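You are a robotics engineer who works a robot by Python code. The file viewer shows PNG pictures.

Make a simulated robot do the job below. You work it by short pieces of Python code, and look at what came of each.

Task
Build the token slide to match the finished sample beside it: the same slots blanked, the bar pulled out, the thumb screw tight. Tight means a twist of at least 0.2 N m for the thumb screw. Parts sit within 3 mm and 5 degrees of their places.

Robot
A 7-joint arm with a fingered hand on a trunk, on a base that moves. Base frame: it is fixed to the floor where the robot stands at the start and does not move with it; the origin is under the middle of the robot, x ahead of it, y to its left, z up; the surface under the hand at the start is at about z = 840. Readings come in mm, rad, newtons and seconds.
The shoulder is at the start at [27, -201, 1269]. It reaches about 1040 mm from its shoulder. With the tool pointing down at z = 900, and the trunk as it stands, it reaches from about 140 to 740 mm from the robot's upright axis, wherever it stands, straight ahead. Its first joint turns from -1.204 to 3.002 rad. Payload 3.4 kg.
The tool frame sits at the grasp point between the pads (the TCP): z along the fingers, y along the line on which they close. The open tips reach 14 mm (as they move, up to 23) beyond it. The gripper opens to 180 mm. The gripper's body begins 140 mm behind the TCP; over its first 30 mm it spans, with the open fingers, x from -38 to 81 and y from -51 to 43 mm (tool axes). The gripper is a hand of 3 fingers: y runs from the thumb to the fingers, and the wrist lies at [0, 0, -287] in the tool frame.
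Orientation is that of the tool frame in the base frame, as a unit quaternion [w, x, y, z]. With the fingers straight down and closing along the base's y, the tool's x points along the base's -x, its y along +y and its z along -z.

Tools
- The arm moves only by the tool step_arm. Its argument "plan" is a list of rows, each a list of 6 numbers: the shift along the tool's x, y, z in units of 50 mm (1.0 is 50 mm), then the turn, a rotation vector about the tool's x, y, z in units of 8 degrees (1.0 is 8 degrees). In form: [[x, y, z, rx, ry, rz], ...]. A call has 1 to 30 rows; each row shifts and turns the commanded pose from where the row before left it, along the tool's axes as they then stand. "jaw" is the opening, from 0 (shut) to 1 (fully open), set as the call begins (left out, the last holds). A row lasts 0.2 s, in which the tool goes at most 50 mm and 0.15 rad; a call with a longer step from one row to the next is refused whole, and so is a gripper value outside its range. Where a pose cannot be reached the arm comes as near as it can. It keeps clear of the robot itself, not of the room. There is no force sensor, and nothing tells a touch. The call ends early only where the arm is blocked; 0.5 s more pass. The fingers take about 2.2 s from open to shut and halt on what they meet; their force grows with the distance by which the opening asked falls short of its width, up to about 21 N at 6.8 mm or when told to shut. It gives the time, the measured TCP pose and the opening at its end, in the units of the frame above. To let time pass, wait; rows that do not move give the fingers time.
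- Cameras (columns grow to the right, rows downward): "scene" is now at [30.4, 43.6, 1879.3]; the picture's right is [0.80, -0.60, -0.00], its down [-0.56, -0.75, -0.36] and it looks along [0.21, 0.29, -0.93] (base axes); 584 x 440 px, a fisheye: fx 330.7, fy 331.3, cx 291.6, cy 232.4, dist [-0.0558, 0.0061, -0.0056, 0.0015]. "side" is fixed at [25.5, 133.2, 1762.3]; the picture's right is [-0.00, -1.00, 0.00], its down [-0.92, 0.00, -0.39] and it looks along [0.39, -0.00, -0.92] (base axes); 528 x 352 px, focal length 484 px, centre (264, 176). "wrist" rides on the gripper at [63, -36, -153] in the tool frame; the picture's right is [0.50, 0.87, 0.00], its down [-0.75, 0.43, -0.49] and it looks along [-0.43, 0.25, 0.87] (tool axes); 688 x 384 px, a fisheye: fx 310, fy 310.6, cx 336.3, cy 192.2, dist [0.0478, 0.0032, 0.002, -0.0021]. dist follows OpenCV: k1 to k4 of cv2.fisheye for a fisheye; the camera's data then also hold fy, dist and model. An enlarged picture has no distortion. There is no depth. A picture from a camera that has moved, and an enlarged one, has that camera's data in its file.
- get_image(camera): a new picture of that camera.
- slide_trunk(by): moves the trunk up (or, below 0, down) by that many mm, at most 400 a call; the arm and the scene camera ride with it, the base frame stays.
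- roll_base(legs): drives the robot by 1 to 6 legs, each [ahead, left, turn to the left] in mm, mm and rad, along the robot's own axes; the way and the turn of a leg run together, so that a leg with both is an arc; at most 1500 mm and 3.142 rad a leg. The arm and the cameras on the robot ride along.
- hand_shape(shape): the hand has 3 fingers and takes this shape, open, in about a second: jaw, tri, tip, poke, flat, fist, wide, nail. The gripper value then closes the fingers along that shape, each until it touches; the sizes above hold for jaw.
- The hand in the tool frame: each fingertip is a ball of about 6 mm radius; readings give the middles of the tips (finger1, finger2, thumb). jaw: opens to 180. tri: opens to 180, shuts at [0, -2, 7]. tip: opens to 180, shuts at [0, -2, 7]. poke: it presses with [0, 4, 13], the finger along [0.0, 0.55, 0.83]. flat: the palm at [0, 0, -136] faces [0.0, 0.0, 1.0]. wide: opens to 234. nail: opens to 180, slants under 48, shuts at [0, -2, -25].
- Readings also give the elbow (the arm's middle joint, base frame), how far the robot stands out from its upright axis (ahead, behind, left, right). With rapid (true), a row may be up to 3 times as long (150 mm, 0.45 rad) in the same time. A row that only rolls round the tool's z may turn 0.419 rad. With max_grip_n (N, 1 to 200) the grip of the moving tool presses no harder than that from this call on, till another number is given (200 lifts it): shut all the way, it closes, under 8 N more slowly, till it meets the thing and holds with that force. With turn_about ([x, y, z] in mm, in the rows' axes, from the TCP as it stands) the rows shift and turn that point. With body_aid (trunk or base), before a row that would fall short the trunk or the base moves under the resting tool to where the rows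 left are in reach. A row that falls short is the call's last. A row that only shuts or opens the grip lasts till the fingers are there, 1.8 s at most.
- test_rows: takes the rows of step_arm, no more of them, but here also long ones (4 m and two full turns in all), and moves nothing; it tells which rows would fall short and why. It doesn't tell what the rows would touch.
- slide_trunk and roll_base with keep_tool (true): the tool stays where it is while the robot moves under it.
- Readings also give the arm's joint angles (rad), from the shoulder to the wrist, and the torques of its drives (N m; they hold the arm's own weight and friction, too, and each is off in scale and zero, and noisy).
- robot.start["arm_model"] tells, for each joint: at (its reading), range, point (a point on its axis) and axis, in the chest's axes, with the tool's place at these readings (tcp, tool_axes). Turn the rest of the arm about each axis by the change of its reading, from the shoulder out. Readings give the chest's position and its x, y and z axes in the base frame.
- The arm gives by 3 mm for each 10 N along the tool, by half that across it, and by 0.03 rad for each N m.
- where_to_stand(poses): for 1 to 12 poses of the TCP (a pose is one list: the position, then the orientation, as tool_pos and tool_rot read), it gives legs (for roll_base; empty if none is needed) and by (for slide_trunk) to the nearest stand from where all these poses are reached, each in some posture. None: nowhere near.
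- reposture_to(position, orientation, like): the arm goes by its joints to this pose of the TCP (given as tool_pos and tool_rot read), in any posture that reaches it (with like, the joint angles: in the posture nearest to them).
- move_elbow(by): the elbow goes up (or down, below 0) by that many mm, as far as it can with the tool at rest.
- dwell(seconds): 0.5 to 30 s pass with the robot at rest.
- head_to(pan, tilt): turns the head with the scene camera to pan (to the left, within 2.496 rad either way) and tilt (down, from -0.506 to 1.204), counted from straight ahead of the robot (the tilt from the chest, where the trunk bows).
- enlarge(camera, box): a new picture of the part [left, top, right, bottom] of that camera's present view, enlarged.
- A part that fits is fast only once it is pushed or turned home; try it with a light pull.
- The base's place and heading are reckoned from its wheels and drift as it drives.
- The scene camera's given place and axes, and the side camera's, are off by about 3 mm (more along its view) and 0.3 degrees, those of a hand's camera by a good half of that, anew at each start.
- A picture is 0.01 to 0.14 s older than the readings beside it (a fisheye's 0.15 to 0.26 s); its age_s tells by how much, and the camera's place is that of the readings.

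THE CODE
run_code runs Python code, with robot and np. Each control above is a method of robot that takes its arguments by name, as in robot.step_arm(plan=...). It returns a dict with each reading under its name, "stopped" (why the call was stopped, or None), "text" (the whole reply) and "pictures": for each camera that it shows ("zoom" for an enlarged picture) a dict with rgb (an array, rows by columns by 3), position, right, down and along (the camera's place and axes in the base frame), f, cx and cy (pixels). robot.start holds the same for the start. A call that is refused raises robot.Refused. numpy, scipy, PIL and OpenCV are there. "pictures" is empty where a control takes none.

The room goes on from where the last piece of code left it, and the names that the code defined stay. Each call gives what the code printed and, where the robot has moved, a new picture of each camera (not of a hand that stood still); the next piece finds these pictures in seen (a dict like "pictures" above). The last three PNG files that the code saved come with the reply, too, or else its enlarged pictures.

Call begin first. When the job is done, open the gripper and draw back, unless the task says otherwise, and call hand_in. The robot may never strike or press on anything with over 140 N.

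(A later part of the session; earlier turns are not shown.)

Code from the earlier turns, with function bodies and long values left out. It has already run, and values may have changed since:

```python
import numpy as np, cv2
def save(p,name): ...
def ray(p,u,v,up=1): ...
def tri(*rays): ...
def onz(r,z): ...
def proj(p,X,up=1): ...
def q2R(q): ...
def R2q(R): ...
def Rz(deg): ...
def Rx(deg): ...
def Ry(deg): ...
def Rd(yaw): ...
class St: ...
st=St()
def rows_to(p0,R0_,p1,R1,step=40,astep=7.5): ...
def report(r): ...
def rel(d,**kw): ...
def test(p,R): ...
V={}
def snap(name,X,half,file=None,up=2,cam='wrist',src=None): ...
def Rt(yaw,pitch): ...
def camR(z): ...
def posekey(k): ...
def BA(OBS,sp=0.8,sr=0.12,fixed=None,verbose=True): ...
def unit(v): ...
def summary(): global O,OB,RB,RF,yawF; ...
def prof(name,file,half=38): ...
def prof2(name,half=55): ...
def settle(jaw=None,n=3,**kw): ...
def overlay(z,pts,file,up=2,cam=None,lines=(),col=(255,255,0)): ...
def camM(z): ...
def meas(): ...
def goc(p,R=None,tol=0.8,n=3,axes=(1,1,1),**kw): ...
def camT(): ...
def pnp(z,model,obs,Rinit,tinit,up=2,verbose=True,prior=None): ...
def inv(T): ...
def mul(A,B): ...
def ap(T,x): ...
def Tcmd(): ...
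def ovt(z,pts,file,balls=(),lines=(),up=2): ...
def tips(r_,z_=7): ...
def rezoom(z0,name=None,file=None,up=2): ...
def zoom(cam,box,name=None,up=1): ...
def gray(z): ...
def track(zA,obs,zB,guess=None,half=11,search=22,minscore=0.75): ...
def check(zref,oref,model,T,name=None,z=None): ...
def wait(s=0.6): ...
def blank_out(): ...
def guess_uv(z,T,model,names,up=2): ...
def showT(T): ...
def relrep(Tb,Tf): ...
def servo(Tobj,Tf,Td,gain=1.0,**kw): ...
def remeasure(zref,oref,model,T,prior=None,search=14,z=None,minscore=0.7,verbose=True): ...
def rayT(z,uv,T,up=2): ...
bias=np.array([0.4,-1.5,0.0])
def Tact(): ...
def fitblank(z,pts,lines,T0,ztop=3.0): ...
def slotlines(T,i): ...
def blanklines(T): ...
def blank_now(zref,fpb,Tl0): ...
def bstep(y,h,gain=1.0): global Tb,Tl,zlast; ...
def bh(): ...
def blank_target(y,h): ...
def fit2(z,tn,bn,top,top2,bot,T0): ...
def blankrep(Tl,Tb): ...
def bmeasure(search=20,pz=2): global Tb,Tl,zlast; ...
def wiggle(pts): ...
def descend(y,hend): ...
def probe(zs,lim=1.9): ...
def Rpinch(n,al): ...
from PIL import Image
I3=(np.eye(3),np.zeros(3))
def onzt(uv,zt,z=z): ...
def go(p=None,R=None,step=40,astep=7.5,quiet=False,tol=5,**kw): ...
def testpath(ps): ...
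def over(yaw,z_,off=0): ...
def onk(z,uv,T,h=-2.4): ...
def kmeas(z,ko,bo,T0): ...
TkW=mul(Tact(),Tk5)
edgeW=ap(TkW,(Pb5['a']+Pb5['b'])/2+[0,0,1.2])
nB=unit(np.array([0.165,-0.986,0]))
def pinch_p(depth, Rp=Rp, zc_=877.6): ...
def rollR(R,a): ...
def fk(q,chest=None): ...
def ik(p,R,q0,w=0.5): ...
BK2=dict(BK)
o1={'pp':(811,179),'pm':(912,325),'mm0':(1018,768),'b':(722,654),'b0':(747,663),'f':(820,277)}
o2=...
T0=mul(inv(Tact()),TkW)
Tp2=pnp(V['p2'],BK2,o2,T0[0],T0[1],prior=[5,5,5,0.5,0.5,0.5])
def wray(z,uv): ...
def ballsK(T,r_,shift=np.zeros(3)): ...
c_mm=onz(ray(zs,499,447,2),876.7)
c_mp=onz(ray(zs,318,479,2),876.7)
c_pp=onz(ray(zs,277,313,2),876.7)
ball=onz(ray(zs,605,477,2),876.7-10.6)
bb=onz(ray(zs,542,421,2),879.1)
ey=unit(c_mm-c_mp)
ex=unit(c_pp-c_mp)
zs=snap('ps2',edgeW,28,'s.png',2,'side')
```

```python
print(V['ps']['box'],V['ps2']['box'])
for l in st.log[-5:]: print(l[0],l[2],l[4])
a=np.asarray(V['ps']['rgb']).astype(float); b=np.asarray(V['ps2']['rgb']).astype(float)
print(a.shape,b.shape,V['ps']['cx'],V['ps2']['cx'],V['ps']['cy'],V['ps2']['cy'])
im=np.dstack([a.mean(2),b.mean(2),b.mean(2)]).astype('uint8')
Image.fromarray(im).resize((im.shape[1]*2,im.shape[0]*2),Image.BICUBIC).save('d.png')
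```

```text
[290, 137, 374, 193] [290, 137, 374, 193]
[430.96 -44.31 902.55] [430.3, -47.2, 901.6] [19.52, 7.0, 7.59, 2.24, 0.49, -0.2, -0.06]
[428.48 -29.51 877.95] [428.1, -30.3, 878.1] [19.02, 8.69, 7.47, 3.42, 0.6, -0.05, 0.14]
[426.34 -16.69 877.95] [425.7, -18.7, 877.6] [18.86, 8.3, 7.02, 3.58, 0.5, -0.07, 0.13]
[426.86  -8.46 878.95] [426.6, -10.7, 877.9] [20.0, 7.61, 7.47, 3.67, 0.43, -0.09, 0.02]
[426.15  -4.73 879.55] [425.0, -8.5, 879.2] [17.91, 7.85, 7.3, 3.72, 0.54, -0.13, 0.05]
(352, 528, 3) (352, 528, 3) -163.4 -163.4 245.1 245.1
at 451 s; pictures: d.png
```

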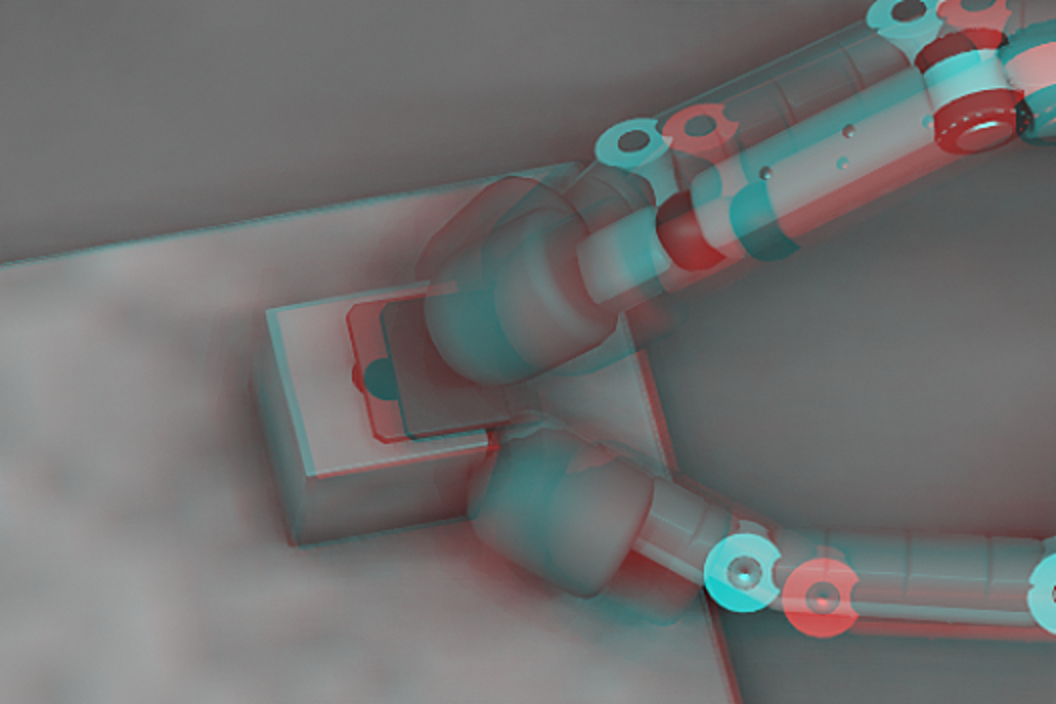

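```python
z=V['p3']
Tq=mul(inv(Tact()),mul((V['p2']['cmd'][1],V['p2']['cmd'][0]+bias),Tp2))
Tk=pnp(z,BK2,{'pp':(681,261),'pm':(791,443),'mm0':(930,968),'mm':(556,833)},Tq[0],Tq[1],prior=[5,5,5,0.3,0.3,0.5]); 
print('balls in block frame',[ap(inv(Tk),np.array(b)) for b in st.last['fingertips']])
Tb=pnp(z,BK2,{'b':(551,822),'b0':(581,832),'f':(671,365),'a':(738,508),'a0':(772,521)},Tq[0],Tq[1]+[0,0,4],prior=[5,5,5,0.5,0.5,1]); 
print('balls in (old) blank frame',[ap(inv(Tb),np.array(b)) for b in st.last['fingertips']])
for k in ['a','a0','b','b0','f']: print(k,ap(Tb,BK2[k]), ap(inv(Tk),ap(Tb,BK2[k])))
ovt(z,{**{k:ap(Tk,BK2[k]) for k in ['pp','pm','mm','mm0','pm0']},**{k:ap(Tb,BK2[k]) for k in ['a','a0','b','b0','f']}},'o.png',balls=st.last['fingertips'])
# balls on the side picture
im=cv2.resize(np.asarray(zs['rgb']).astype('uint8'),None,fx=2,fy=2,interpolation=cv2.INTER_CUBIC)
pm_,Rm_=meas()
for b in st.last['fingertips']:
    c=proj(zs,pm_+Rm_@np.array(b),2); cv2.circle(im,(int(c[0]),int(c[1])),37,(255,160,0),1)
Image.fromarray(im).save('s.png')
```

```text
pnp rms 1.12 worst mm0 2.0 delta [ 0.98 -0.67  2.06  0.59  0.06 -0.08]
balls in block frame [array([11.46, 24.9 ,  6.17]), array([-14.28,  26.23,   5.54]), array([ -0.61,  20.04, -14.  ])]
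pnp rms 0.88 worst b 1.4 delta [ 0.95 -1.7   1.83  0.1  -0.18 -0.54]
balls in (old) blank frame [array([11.25, 28.89,  6.53]), array([-14.5 ,  30.07,   5.74]), array([ -0.66,  24.14, -13.75])]
a [12.03 -3.57 11.28] [11.29 19.23 -2.71]
a0 [12.06 -1.23 11.83] [11.31 19.25 -0.31]
b [-12.03  -3.29  11.34] [-12.76  18.58  -2.55]
b0 [-12.    -0.96  11.89] [-12.75  18.6   -0.15]
f [12.01 -8.28 31.2 ] [11.84 -1.23 -2.54]
at 451 s; pictures: o.png, s.png
```

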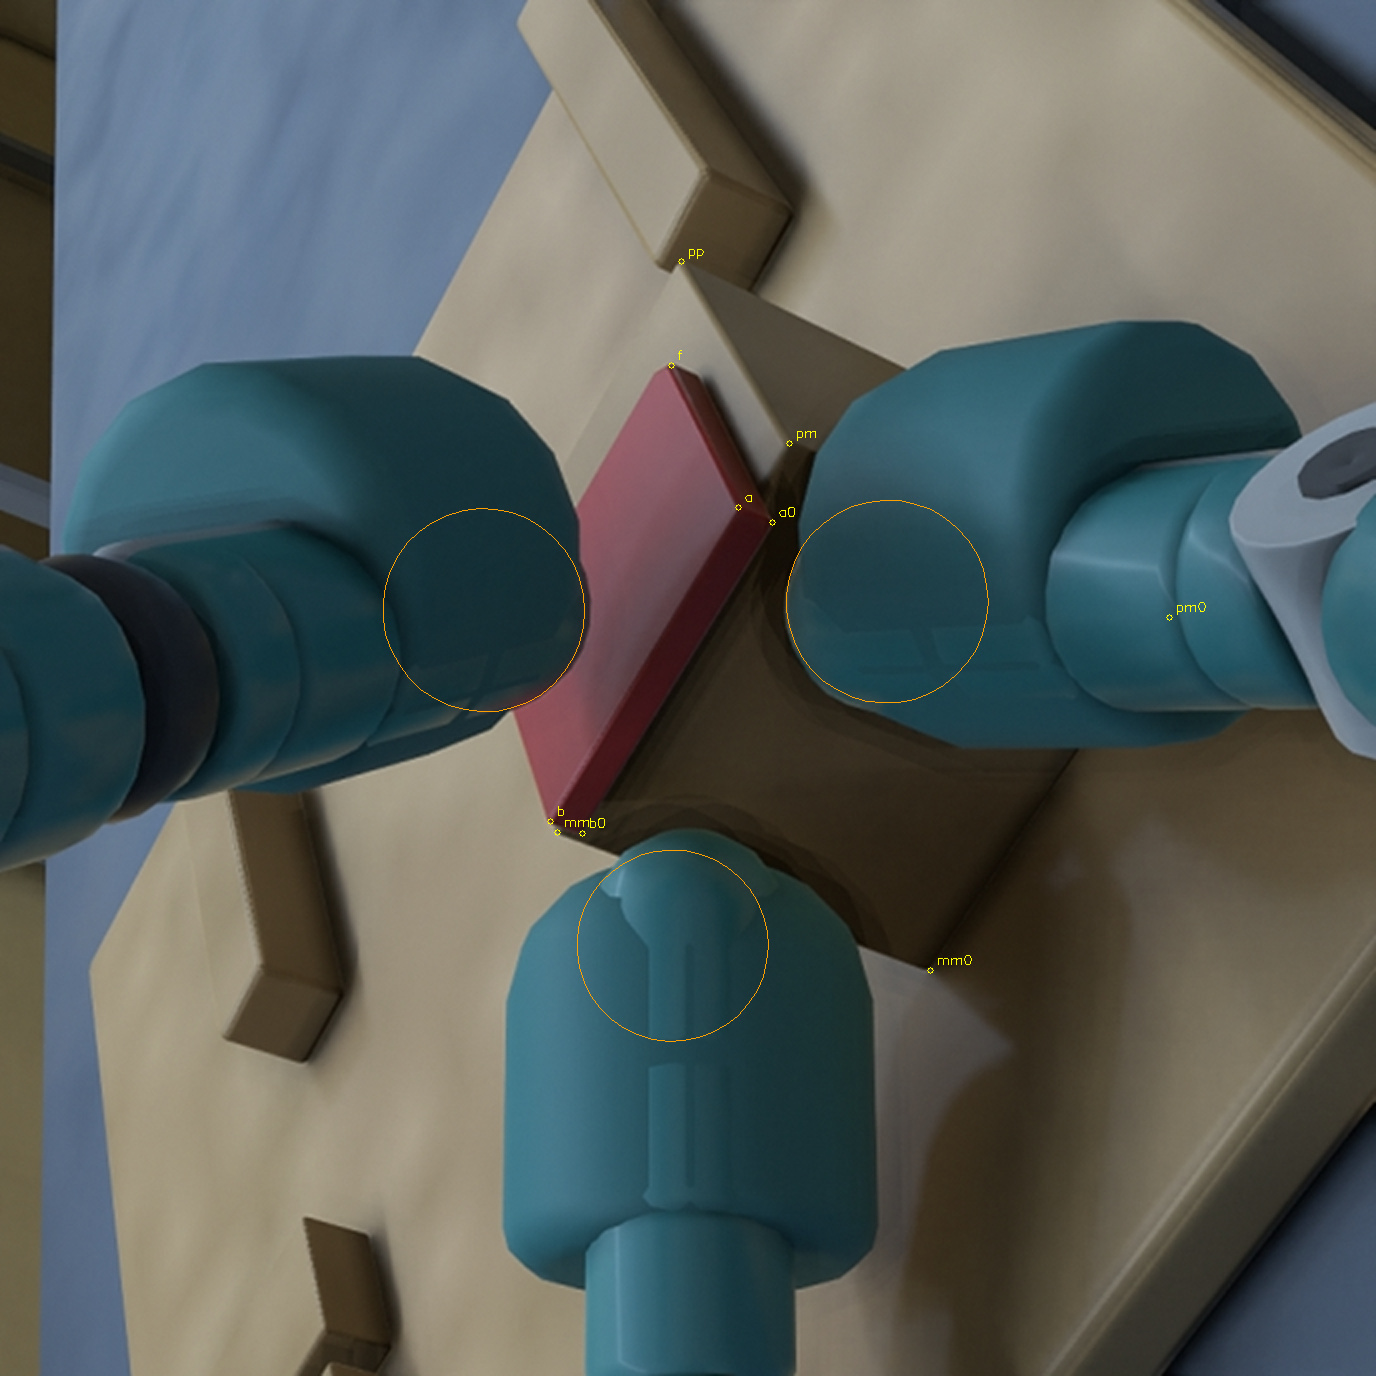

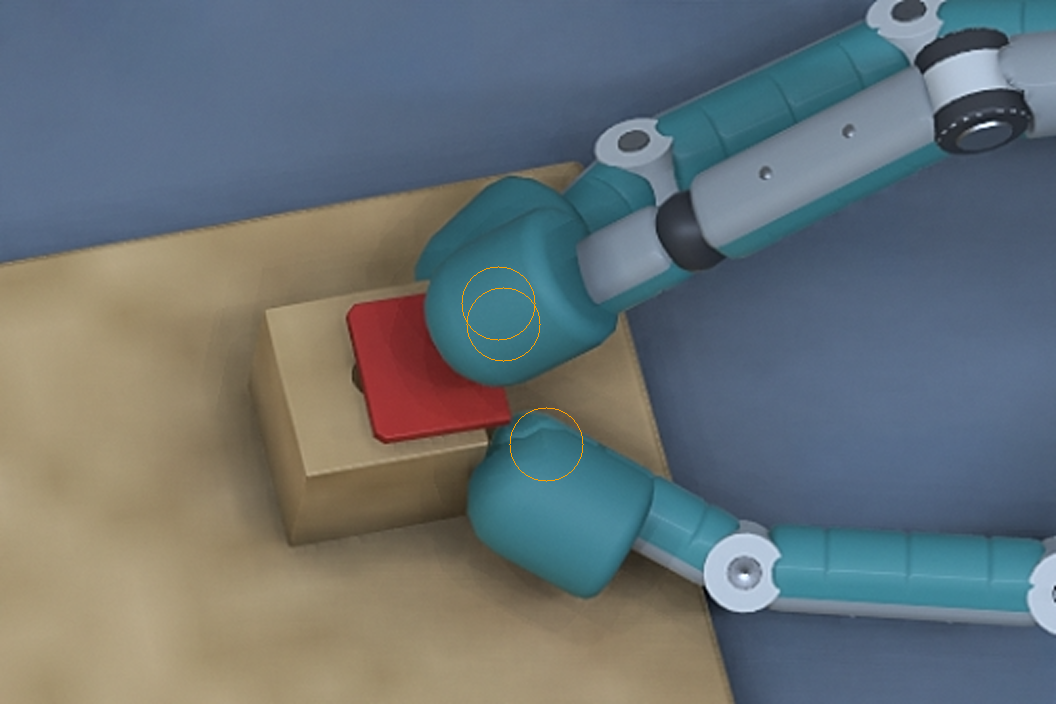

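```python
go(st.p+20*ey+[0,0,-1],step=5)
go(st.p+15*ey+[0,0,40],step=20)
go([420,-30,1000],Rpinch(nB,40),step=30,astep=6); print(st.last['joint angles'])
def tiny(jaw=None,**kw):
    if jaw is not None: kw['jaw']=jaw
    r=robot.step_arm(plan=[[0.01,0,0,0,0,0],[-0.01,0,0,0,0,0]],**kw); st.last=r; print(r['t'],r['gripper_width'],r['fingertips']); return r
settle(0.8,2); wait(1.5); print(st.last['gripper_width'],st.last['fingertips'])
tiny(0.085); tiny(); tiny(); tiny()
settle(0.5,2); wait(1.5)
print('slow'); tiny(0,max_grip_n=5)
for i in range(7): tiny()
```

```text
t 452.5 cmd [429.88 -24.37 878.55] meas-cmd [-0.48 -2.63 -0.85] rot err deg [ 0.06  0.02 -0.02] w 14.5 stop None
t 453.7 cmd [432.67 -39.11 918.55] meas-cmd [ 0.33 -3.09  0.65] rot err deg [-0.18 -0.09 -0.09] w 14.5 stop None
t 455.1 cmd [ 420.  -30. 1000.] meas-cmd [ 0.  -1.5 -0.6] rot err deg [ 0.   -0.1  -0.05] w 14.3 stop None
[1.154, 1.042, -1.477, 2.138, 1.911, -0.817, 2.206]
142.3 [[67.1, 38.9, 7.1], [-68.3, 39.6, 8.3], [-0.2, -77.8, 6.3]]
461.7 15.8 [[13.0, 7.1, 7.3], [-12.5, 6.5, 7.4], [-0.2, -14.2, 6.5]]
462.4 15.8 [[13.0, 7.1, 7.3], [-12.5, 6.5, 7.4], [-0.2, -14.2, 6.5]]
462.9 15.8 [[13.0, 7.1, 7.3], [-12.5, 6.5, 7.4], [-0.2, -14.2, 6.5]]
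463.6 15.8 [[13.0, 7.1, 7.3], [-12.5, 6.5, 7.4], [-0.2, -14.2, 6.5]]
slow
470.1 0.0 [[5.9, 3.0, 7.9], [-3.5, 3.7, 8.4], [0.0, -4.0, 8.2]]
470.7 0.0 [[5.6, 3.4, 7.0], [-3.5, 3.7, 8.4], [0.0, -4.0, 8.2]]
471.2 0.0 [[5.6, 3.4, 7.0], [-3.5, 3.7, 8.4], [0.0, -4.0, 8.2]]
471.8 0.0 [[5.6, 3.4, 7.0], [-3.5, 3.7, 8.4], [0.0, -4.0, 8.2]]
472.3 0.0 [[5.6, 3.4, 7.0], [-3.5, 3.7, 8.4], [0.0, -4.0, 8.2]]
472.8 0.0 [[5.6, 3.4, 7.0], [-3.5, 3.7, 8.4], [0.0, -4.0, 8.2]]
473.3 0.0 [[5.6, 3.4, 7.0], [-3.5, 3.7, 8.4], [0.0, -4.0, 8.2]]
473.9 0.0 [[5.6, 3.4, 7.0], [-3.5, 3.7, 8.4], [0.0, -4.0, 8.2]]
at 474 s; pictures: scene, wrist, side
```

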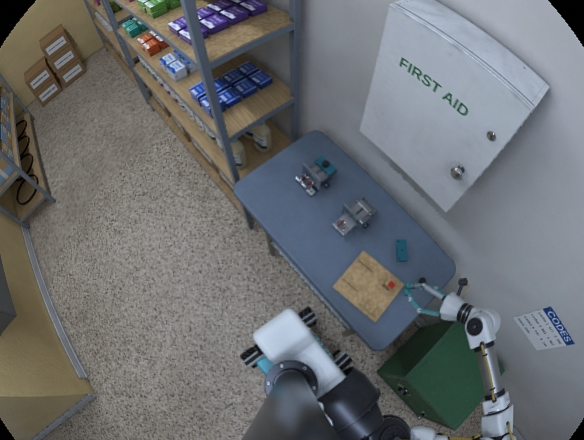

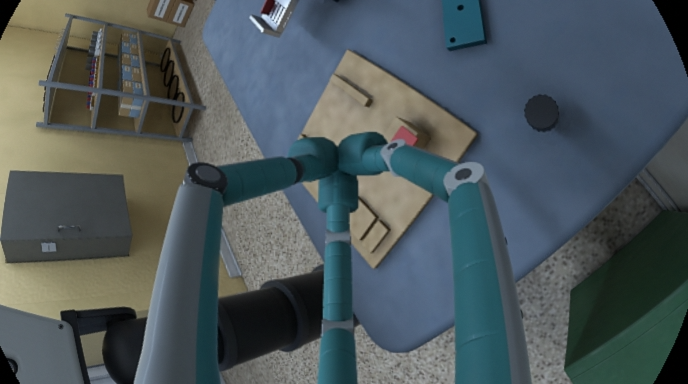

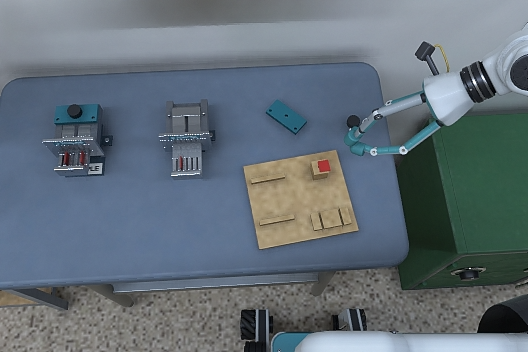

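```python
SB=[290,137,374,193]
def sidewatch(file=None):
    z=zoom('side',SB,file,2); a=np.asarray(z['rgb']).astype(float)
    red=np.clip((a[...,0]-1.25*a[...,1]-10)/25,0,1)*(a[...,0]>1.8*a[...,1])
    ys,xs=np.nonzero(red>0.5)
    # lower side edge's ends: corners c and b
    ic=np.argmax(ys-0.35*xs); 
    row=205; rr=red[row-2:row+3].mean(0); idx=np.nonzero(rr>0.5)[0]
    L=idx[0]-rr[idx[0]-1]+ (1-rr[idx[0]]); Rr=idx[-1]+rr[idx[-1]+1]-(1-rr[idx[-1]])
    g=a.mean(2).astype('float32'); t=np.asarray(V['ps']['rgb']).astype(float).mean(2).astype('float32')[215:285,125:180]
    m=cv2.matchTemplate(g[200:300,105:200],t,cv2.TM_CCOEFF_NORMED); m=cv2.resize(m,None,fx=8,fy=8,interpolation=cv2.INTER_CUBIC); j,i=np.unravel_index(m.argmax(),m.shape)
    bx=((i+.5)/8-.5-20)/3.04; by=((j+.5)/8-.5-15)/3.04
    return dict(left=round(L/3.04,2),right=round(Rr/3.04,2),block=(round(bx,2),round(by,2)),z=z)
def sw(file=None):
    d=sidewatch(file); print('blank left',d['left'],'right',d['right'],'block shift',d['block'],'overhang',round(d['left']-d['block'][0]-L0+7.85,2)); return d
a=np.asarray(V['ps']['rgb']).astype(float); red=np.clip((a[...,0]-1.25*a[...,1]-10)/25,0,1)*(a[...,0]>1.8*a[...,1]); rr=red[203:208].mean(0); idx=np.nonzero(rr>0.5)[0]; L0=(idx[0]-rr[idx[0]-1]+1-rr[idx[0]])/3.04; print(L0)
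d=sw('s.png')
settle(0.24,2,max_grip_n=200); wait(0.5)
cK=np.array([420.6,22.5,877.5])
R60=Rpinch(nB,60)
def thumb_at(x,y,h,R=R60,r_=27.6): return cK+ex*x+ey*y+[0,0,h]-R@np.array([0,-r_,7])-bias
go(thumb_at(-0.8,-11,40),R60,step=25,astep=6)
go(thumb_at(-0.8,-11,14),R60,step=10); wait(0.6); print(st.last['joint angles'],st.last['fingertips'])
z=zoom('wrist',[236,75,376,215],'z.png',2); V['q1']=z; z['cmd']=(st.p.copy(),st.R.copy())
```

```text
65.85592105263157
blank left 60.53 right 83.49 block shift (np.float64(-1.83), np.float64(-0.43)) overhang 4.35
t 477.0 cmd [421.89   7.64 909.76] meas-cmd [-2.29 -3.14 -0.46] rot err deg [ 0.14 -0.04 -0.01] w 43.7 stop None
t 478.1 cmd [421.89   7.64 883.76] meas-cmd [ 0.01 -3.64 -1.26] rot err deg [ 0.   -0.08  0.1 ] w 43.7 stop None
[1.152, 0.782, -1.723, 2.089, 1.299, -0.864, 2.688] [[23.8, 14.1, 7.2], [-24.5, 14.5, 8.1], [0.5, -27.8, 7.4]]
at 479 s; pictures: scene, wrist, side, s.png, z.png
```

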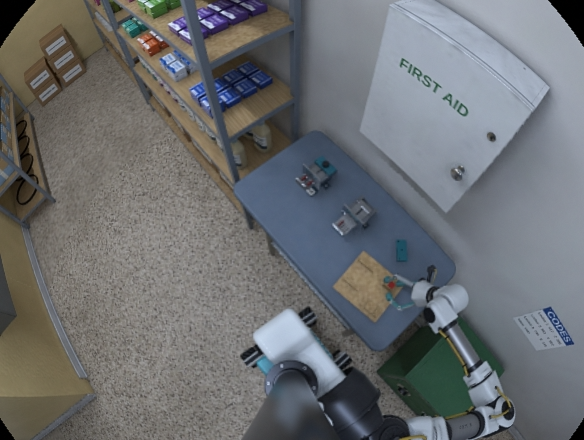

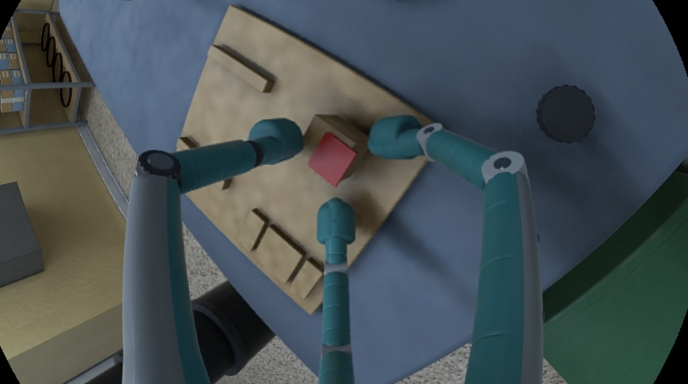

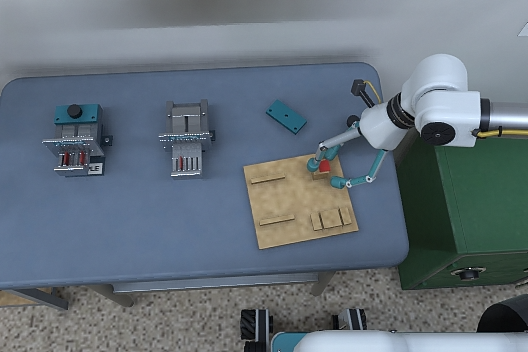

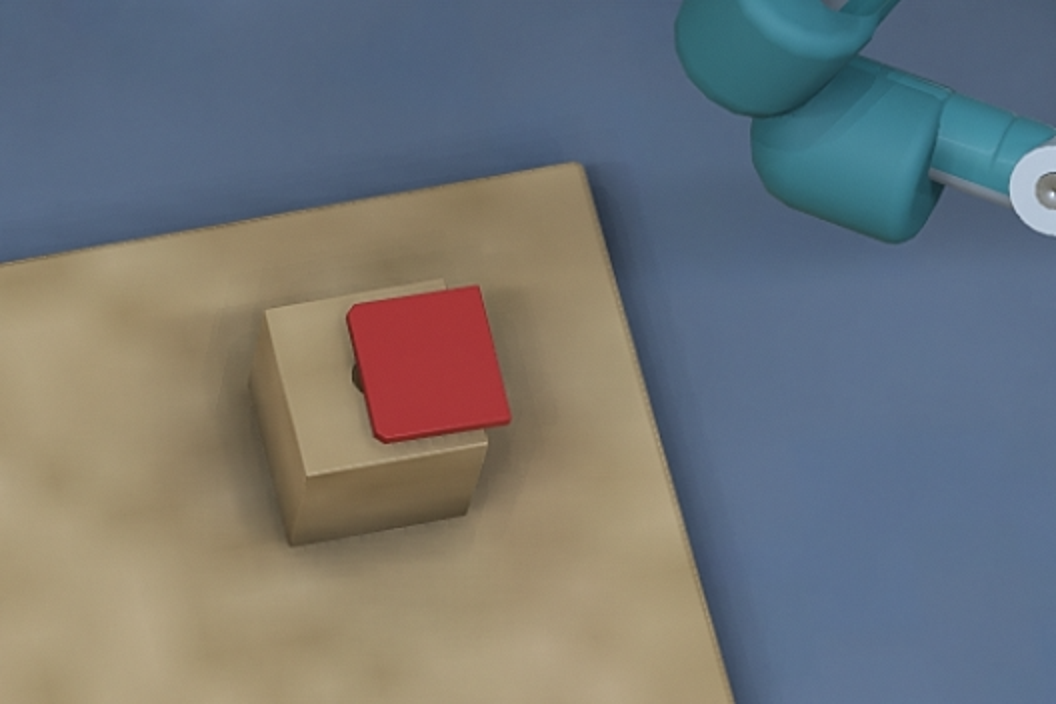

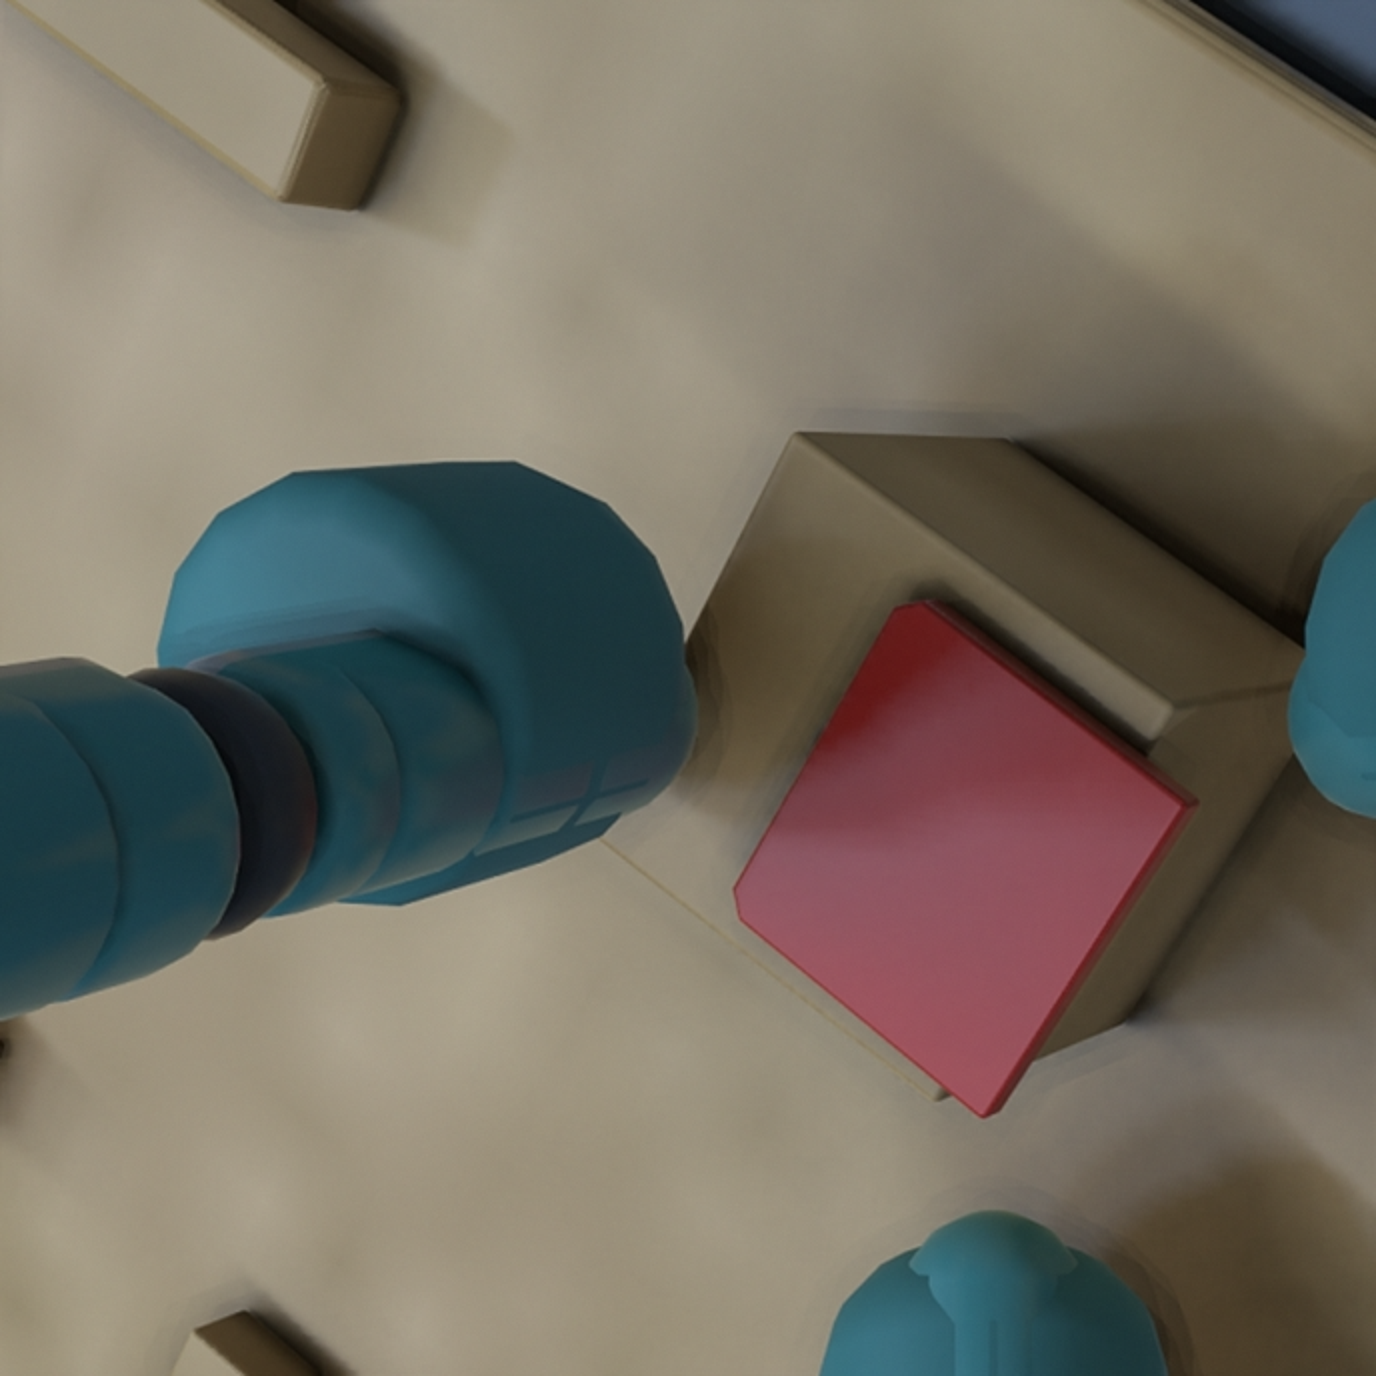

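```python
z=V['q1']
KW=(TkW[0],cK); T0=mul(inv(Tact()),KW)
Tk=pnp(z,BK2,{'pp':(797,431),'pm':(1174,708),'mm':(938,1103),'pp0':(1010,438),'mm0':(1135,1020)},T0[0],T0[1],prior=[5,5,5,0.3,0.3,0.7])
print('balls in block frame',[ap(inv(Tk),np.array(b)) for b in st.last['fingertips']])
print({k:onk(z,v,Tk) for k,v in dict(a=(1188,804),b=(985,1117),c=(739,920),f=(918,603)).items()})
def gray(z): return np.asarray(z['rgb']).astype('float32').mean(2)
def shift(z0,z1,box,m=14):
    l,t,r,b=[v//2 for v in box]; T=gray(z0)[t:b,l:r]; S=gray(z1)[max(t-m,0):b+m,max(l-m,0):r+m]
    M=cv2.matchTemplate(S,T,cv2.TM_CCOEFF_NORMED); M=cv2.resize(M,None,fx=10,fy=10,interpolation=cv2.INTER_CUBIC); j,i=np.unravel_index(M.argmax(),M.shape)
    return np.array([(i+.5)/10-.5-min(m,l),(j+.5)/10-.5-min(m,t)]).round(1)*2
```

```text
pnp rms 2.15 worst mm0 5.8 delta [ 1.87  0.67 -0.14 -0.68  0.49 -0.71]
balls in block frame [array([20.28, 25.04,  7.18]), array([-28.01,  23.54,   7.59]), array([ -1.72, -11.83, -14.16])]
{'a': array([11.46, 19.47, -2.4 ]), 'b': array([-12.66,  18.79,  -2.4 ]), 'c': array([-12.46,  -2.  ,  -2.4 ]), 'f': array([11.59, -1.53, -2.4 ])}
at 479 s; pictures: none, as the robot has not moved
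```

```python
go(st.p+0.8*ex+1.2*ey+[0,0,-2.2],step=2,quiet=True); wait(0.5)
z0=rezoom(V['q1'],'q2'); h=12
zp=z0
for i in range(8):
    go(st.p+[0,0,-1],step=1,quiet=True); wait(0.5); h-=1
    z=rezoom(V['q1'],'q3')
    sT=shift(z0,z,(150,440,560,700)); sB=shift(zp,z,(900,1000,1160,1180)); zp=z
    print(h,'thumb',sT,'block step',sB,(meas()[0]-st.p).round(1),st.last['fingertips'][2])
    if np.linalg.norm(sT)>2.5: break
z=rezoom(V['q1'],'q3','z.png'); d=sw('s.png')
```

```text
11 thumb [ 0.2 -0.2] block step [0.8 0.4] [-1.9 -2.5 -0.9] [0.5, -27.8, 7.4]
10 thumb [ 0.2 -0.2] block step [ 0.8 19.2] [-1.8 -1.2  0.3] [0.5, -27.8, 7.4]
9 thumb [ 0.2 -0.2] block step [-18.    0.8] [-1.5 -1.9 -0.2] [0.5, -27.8, 7.4]
8 thumb [ 0.2 -0.2] block step [ 0.4 -0.6] [-1.7 -1.7 -0.7] [0.5, -27.8, 7.4]
7 thumb [-0.6 -0.4] block step [-13.6   0.6] [-1.8 -2.7  0.5] [0.5, -27.8, 7.4]
6 thumb [-2.4 -0.8] block step [ 0.4 -0.4] [-0.9 -1.8  0.8] [0.5, -27.8, 7.4]
blank left 60.71 right 83.49 block shift (np.float64(0.14), np.float64(1.21)) overhang 2.56
at 486 s; pictures: scene, wrist, side, z.png, s.png
```

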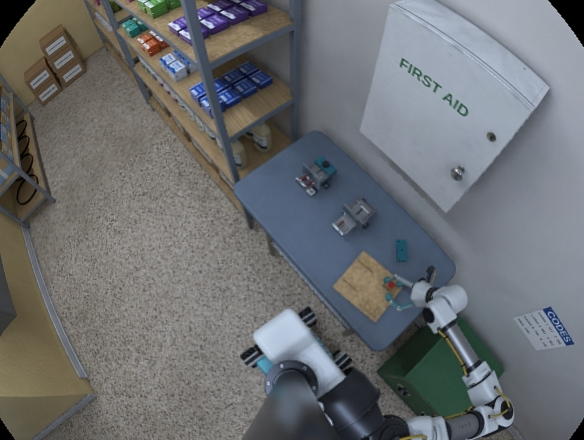

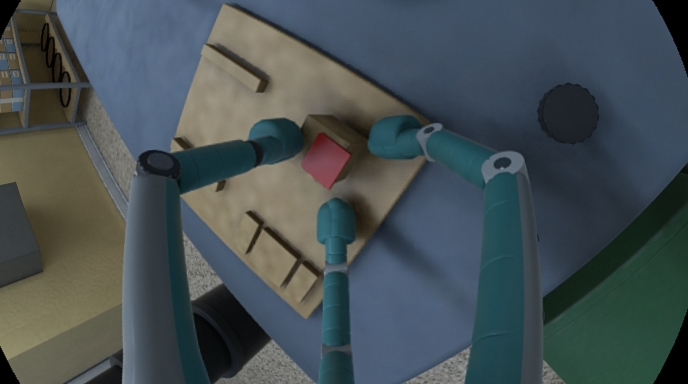

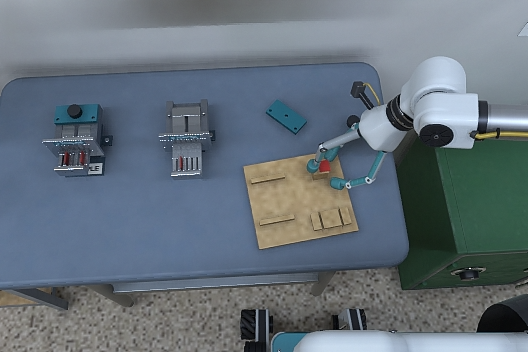

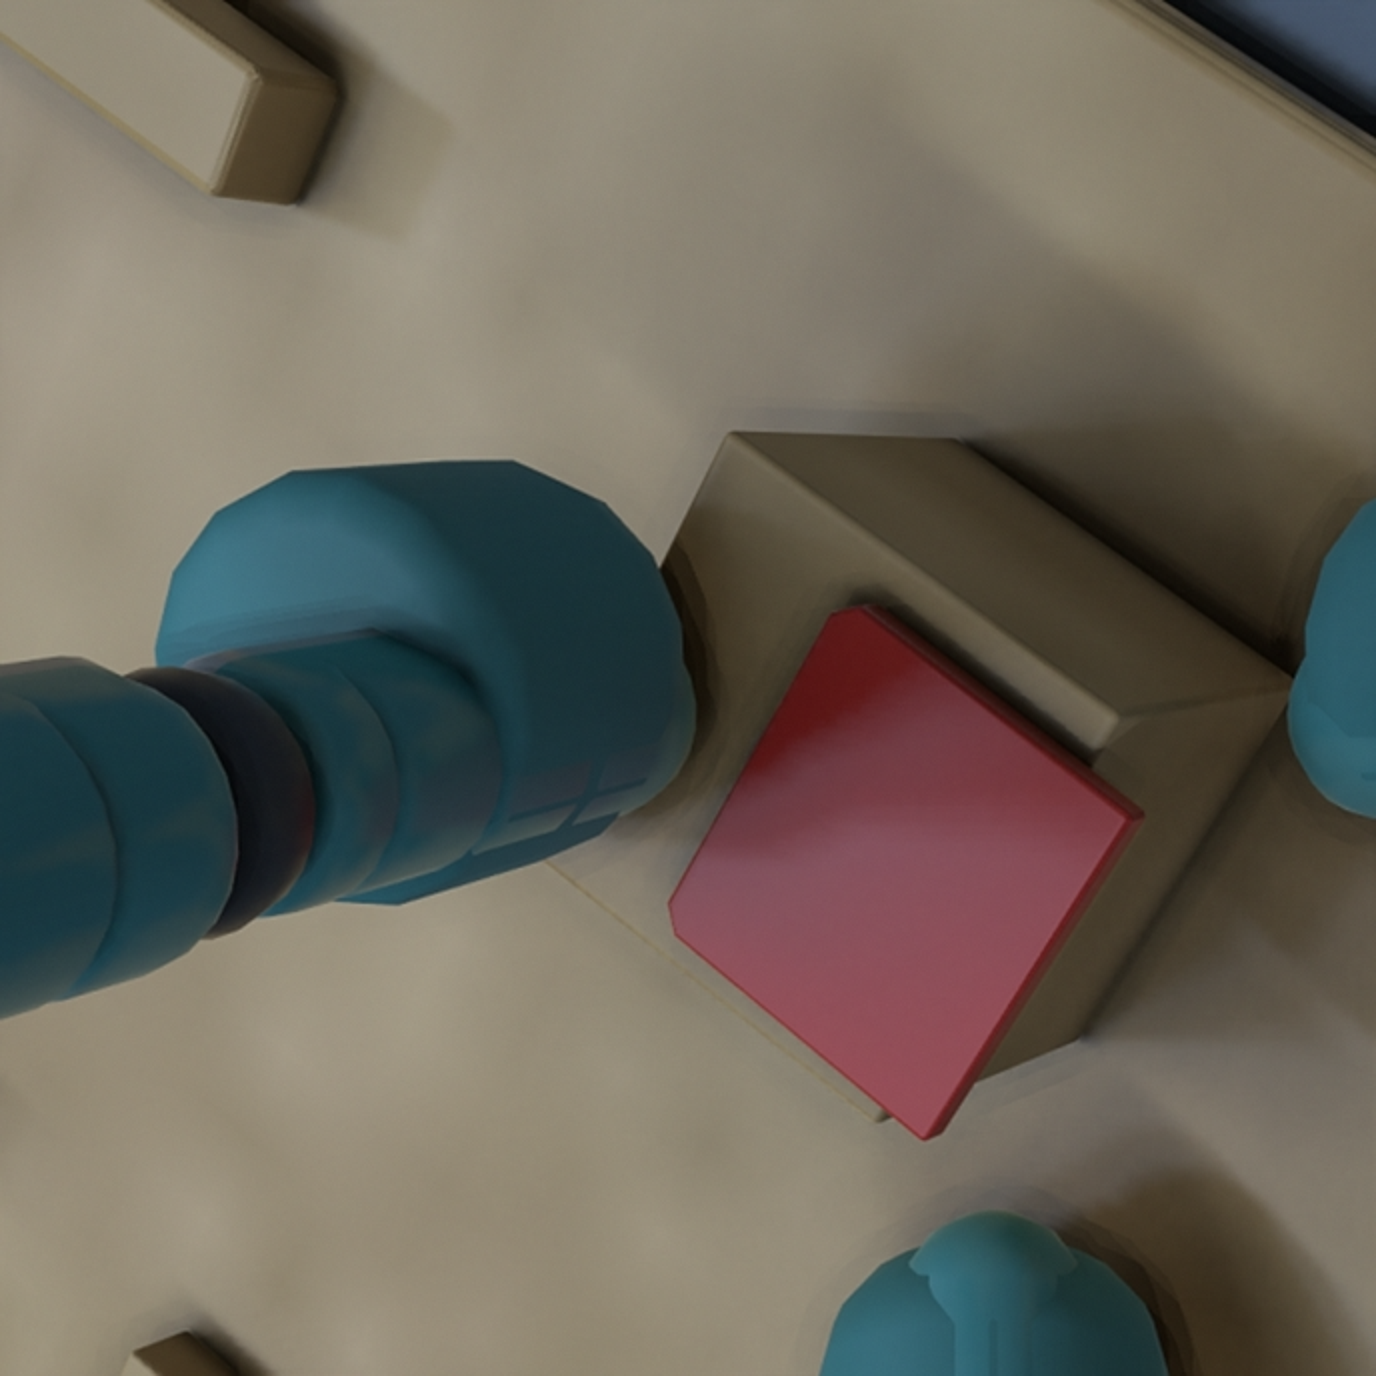

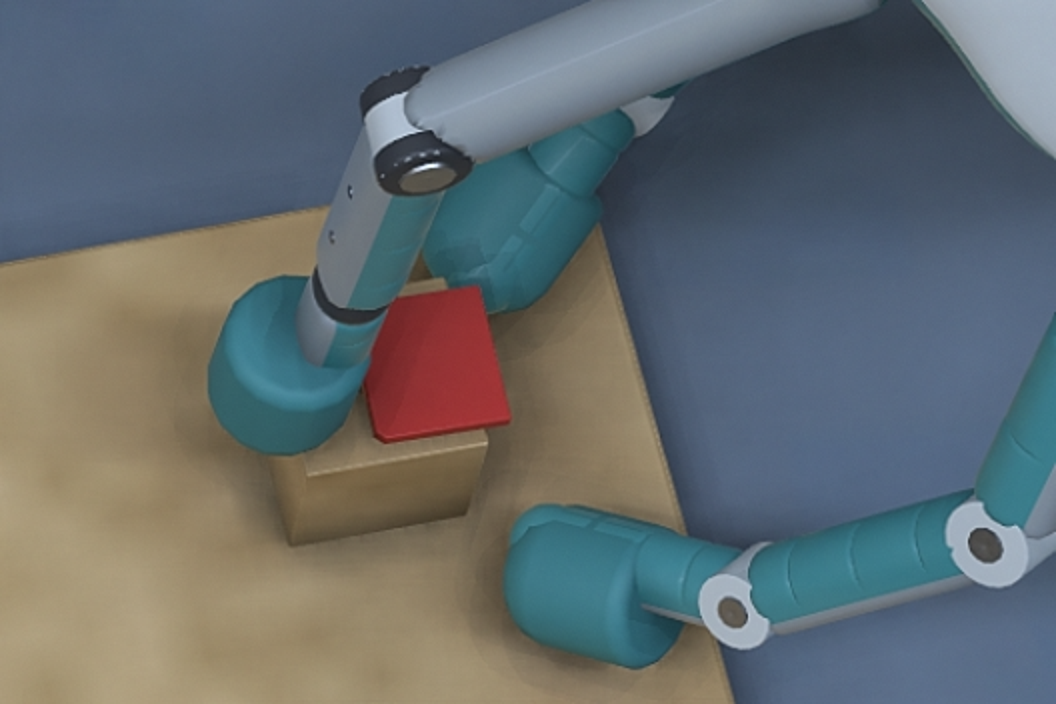

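```python
Tk=pnp(V['q3'],BK2,{'pp':(733,431),'pm':(1121,716),'mm':(880,1124),'pp0':(961,438),'mm0':(1086,1038),'pm0':(1290,681)},Tk[0],Tk[1]+[0,-4,-7],prior=[5,5,5,0.3,0.3,0.7])
print('balls in block frame',[ap(inv(Tk),np.array(b)) for b in st.last['fingertips']])
TB0=np.asarray(V['ps']['rgb']).astype(float).mean(2).astype('float32')[236:285,135:200]
def sidewatch(file=None):
    z=zoom('side',SB,file,2); a=np.asarray(z['rgb']).astype(float)
    red=np.clip((a[...,0]-1.25*a[...,1]-10)/25,0,1)*(a[...,0]>1.8*a[...,1])
    def ed(row):
        rr=red[row-2:row+3].mean(0); idx=np.nonzero(rr>0.5)[0]
        if len(idx)==0: return np.nan,np.nan
        return (idx[0]-rr[idx[0]-1]+1-rr[idx[0]])/3.04,(idx[-1]+rr[idx[-1]+1]-1+rr[idx[-1]])/3.04
    g=a.mean(2).astype('float32')
    m=cv2.matchTemplate(g[221:300,115:220],TB0,cv2.TM_CCOEFF_NORMED); m=cv2.resize(m,None,fx=8,fy=8,interpolation=cv2.INTER_CUBIC); j,i=np.unravel_index(m.argmax(),m.shape)
    return dict(lo=np.round(ed(205),2),hi=np.round(ed(160),2),block=np.round([((i+.5)/8-.5-20)/3.04,((j+.5)/8-.5-15)/3.04],2),z=z)
def sw(file=None):
    d=sidewatch(file); print('row lo',d['lo'],'row hi',d['hi'],'block',d['block']); return d
go(st.p+[0,0,1.4],step=1,quiet=True); wait(0.5)
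d0=sw()
go(st.p+2*ey,step=1,quiet=True); wait(0.5); d=sw()
for i in range(9):
    mv=(d['lo'][1]+d['hi'][1]-d0['lo'][1]-d0['hi'][1])/2
    if mv>3.5 or not np.isfinite(mv): break
    go(st.p+(1.0 if mv<2.5 else 0.6)*ey,step=0.5,quiet=True); wait(0.5); d=sw()
print(mv); d=sw('s.png'); z=rezoom(V['q1'],'q4','z.png')
```

```text
pnp rms 4.09 worst pm0 13.8 delta [-0.44  0.25  1.51 -0.06 -0.08  0.05]
balls in block frame [array([20.62, 25.5 , 13.81]), array([-27.66,  24.01,  14.3 ]), array([ -1.41, -11.34,  -7.52])]
row lo [60.7  83.49] row hi [63.23 80.09] block [-1.79 -0.43]
row lo [60.72 83.55] row hi [64.54 80.05] block [-1.79 -0.43]
row lo [60.76 83.49] row hi [64.81 80.05] block [-1.79 -0.43]
row lo [60.98 83.49] row hi [66.39 80.  ] block [-1.79 -0.43]
row lo [61.25 83.75] row hi [66.72 80.13] block [-1.79 -0.43]
row lo [62.53 85.33] row hi [67.64 81.78] block [-1.79 -0.43]
row lo [63.3  85.79] row hi [68.89 82.16] block [-1.79 -0.43]
row lo [64.28 87.04] row hi [69.54 83.16] block [-1.79 -0.43]
row lo [64.82 87.43] row hi [70.   83.68] block [-1.79 -0.43]
3.7650000000000077
row lo [64.79 87.43] row hi [70.   83.68] block [-1.79 -0.43]
at 496 s; pictures: scene, wrist, side, s.png, z.png
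```

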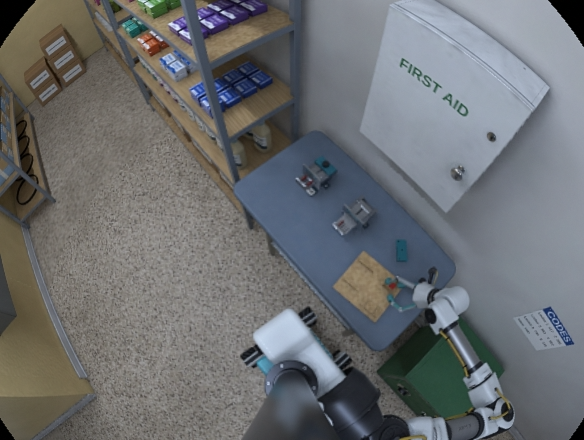

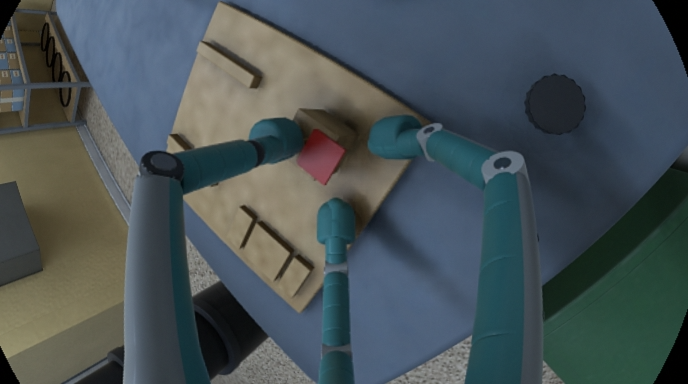

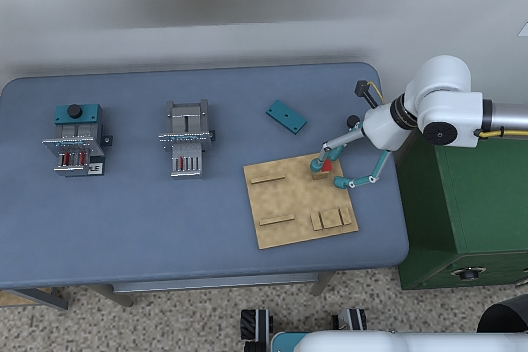

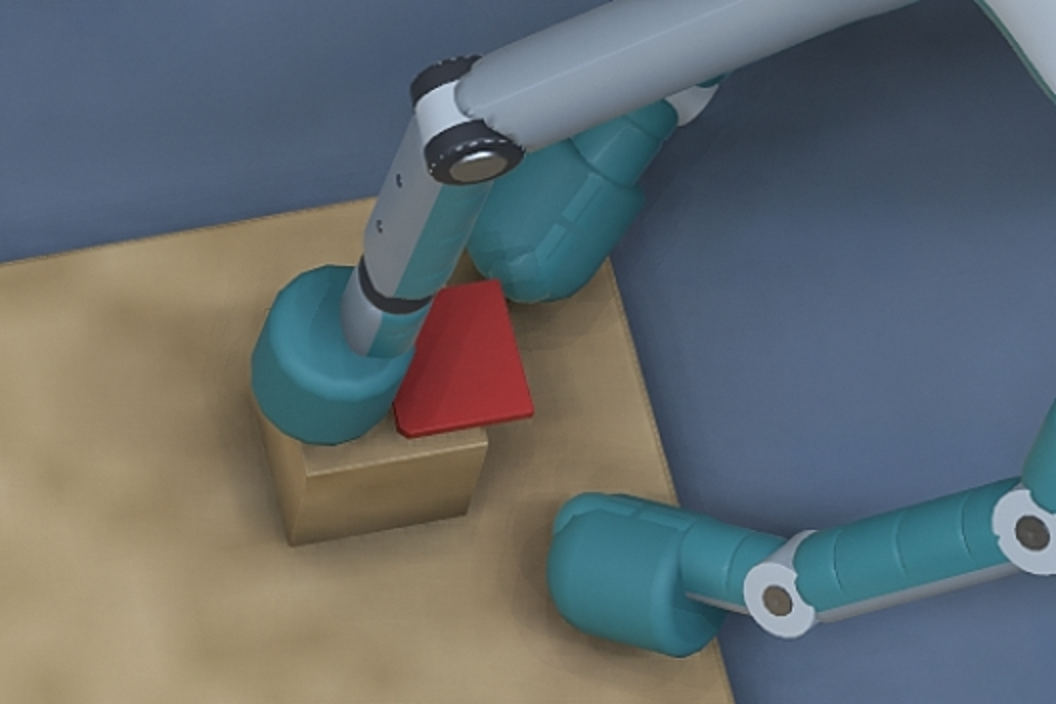

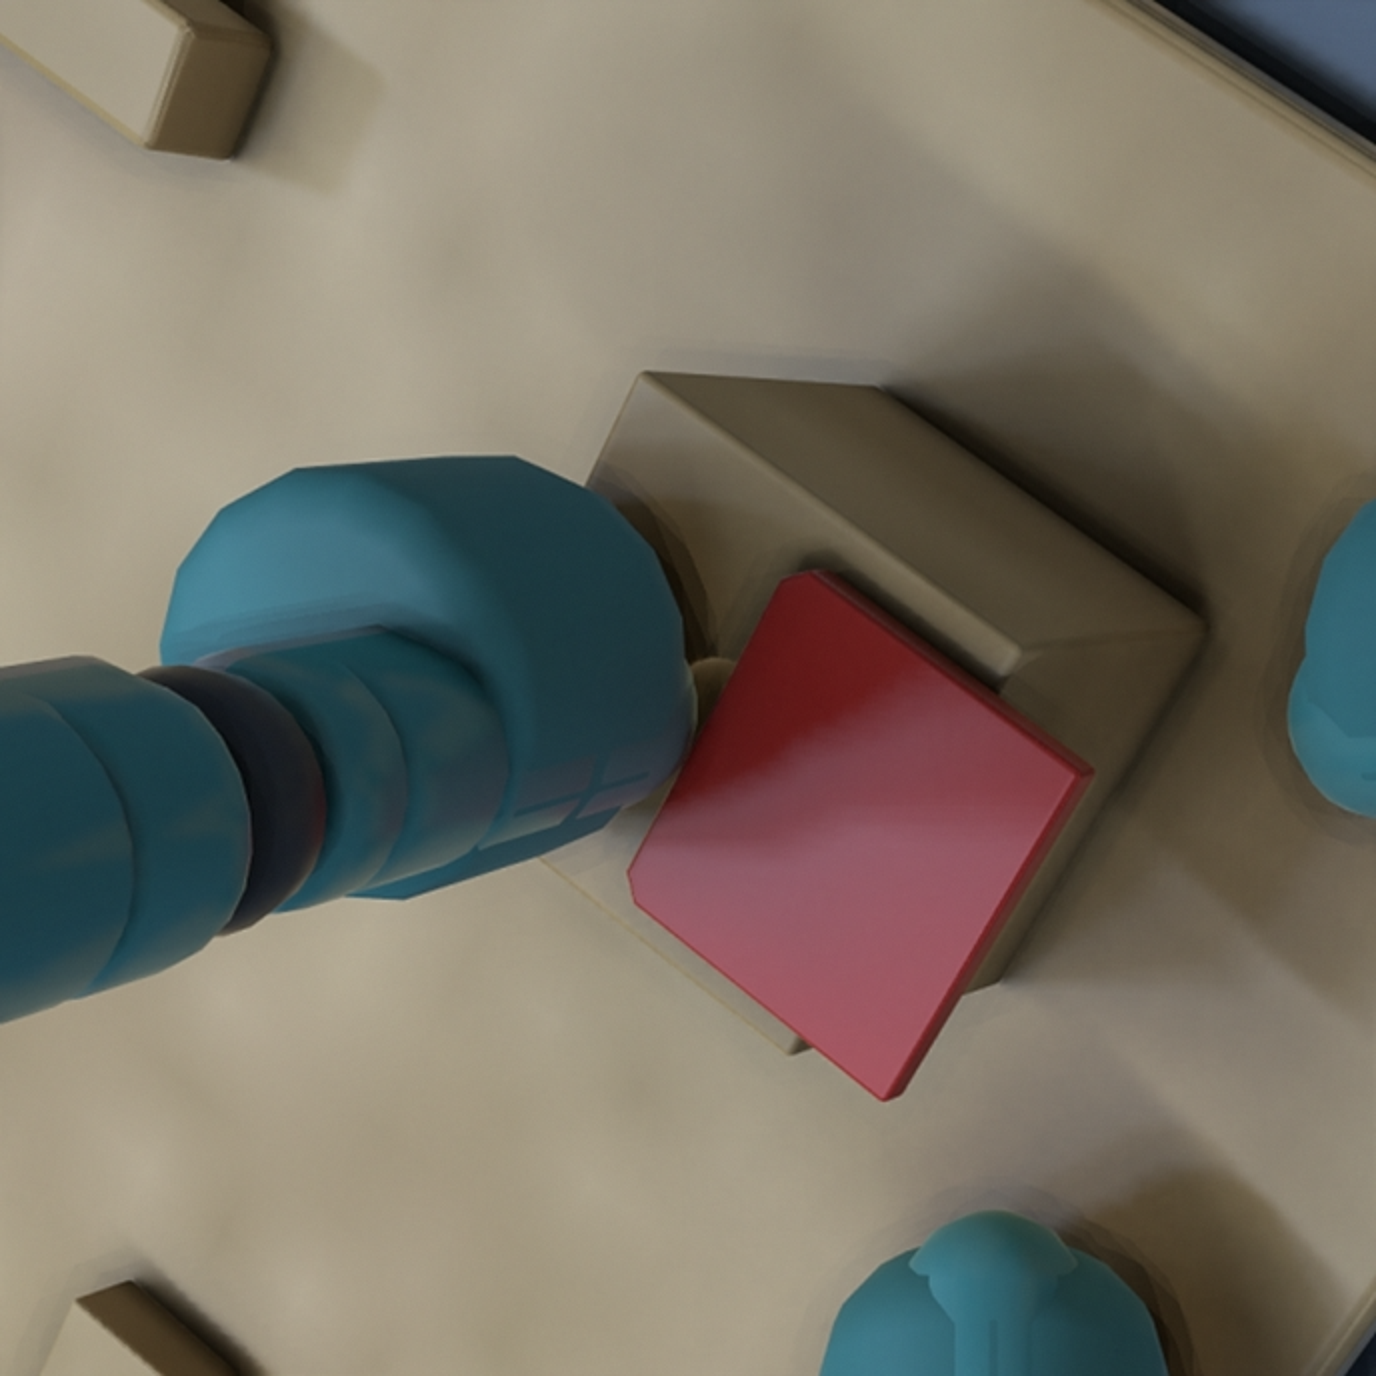

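```python
go(st.p+0.55*ey,step=0.3,quiet=True); wait(0.5); d=sw()
go(st.p-3*ey+[0,0,1.5],step=1.5,quiet=True)
go(st.p+[0,0,25],step=8,quiet=True); wait(0.5); d=sw('s.png'); z=rezoom(V['q1'],'q5','z.png')
```

```text
row lo [65.78 88.36] row hi [70.66 84.66] block [-1.79 -0.43]
row lo [65.59 88.36] row hi [67.05 84.61] block [-1.79 -0.43]
at 501 s; pictures: scene, wrist, side, s.png, z.png
```

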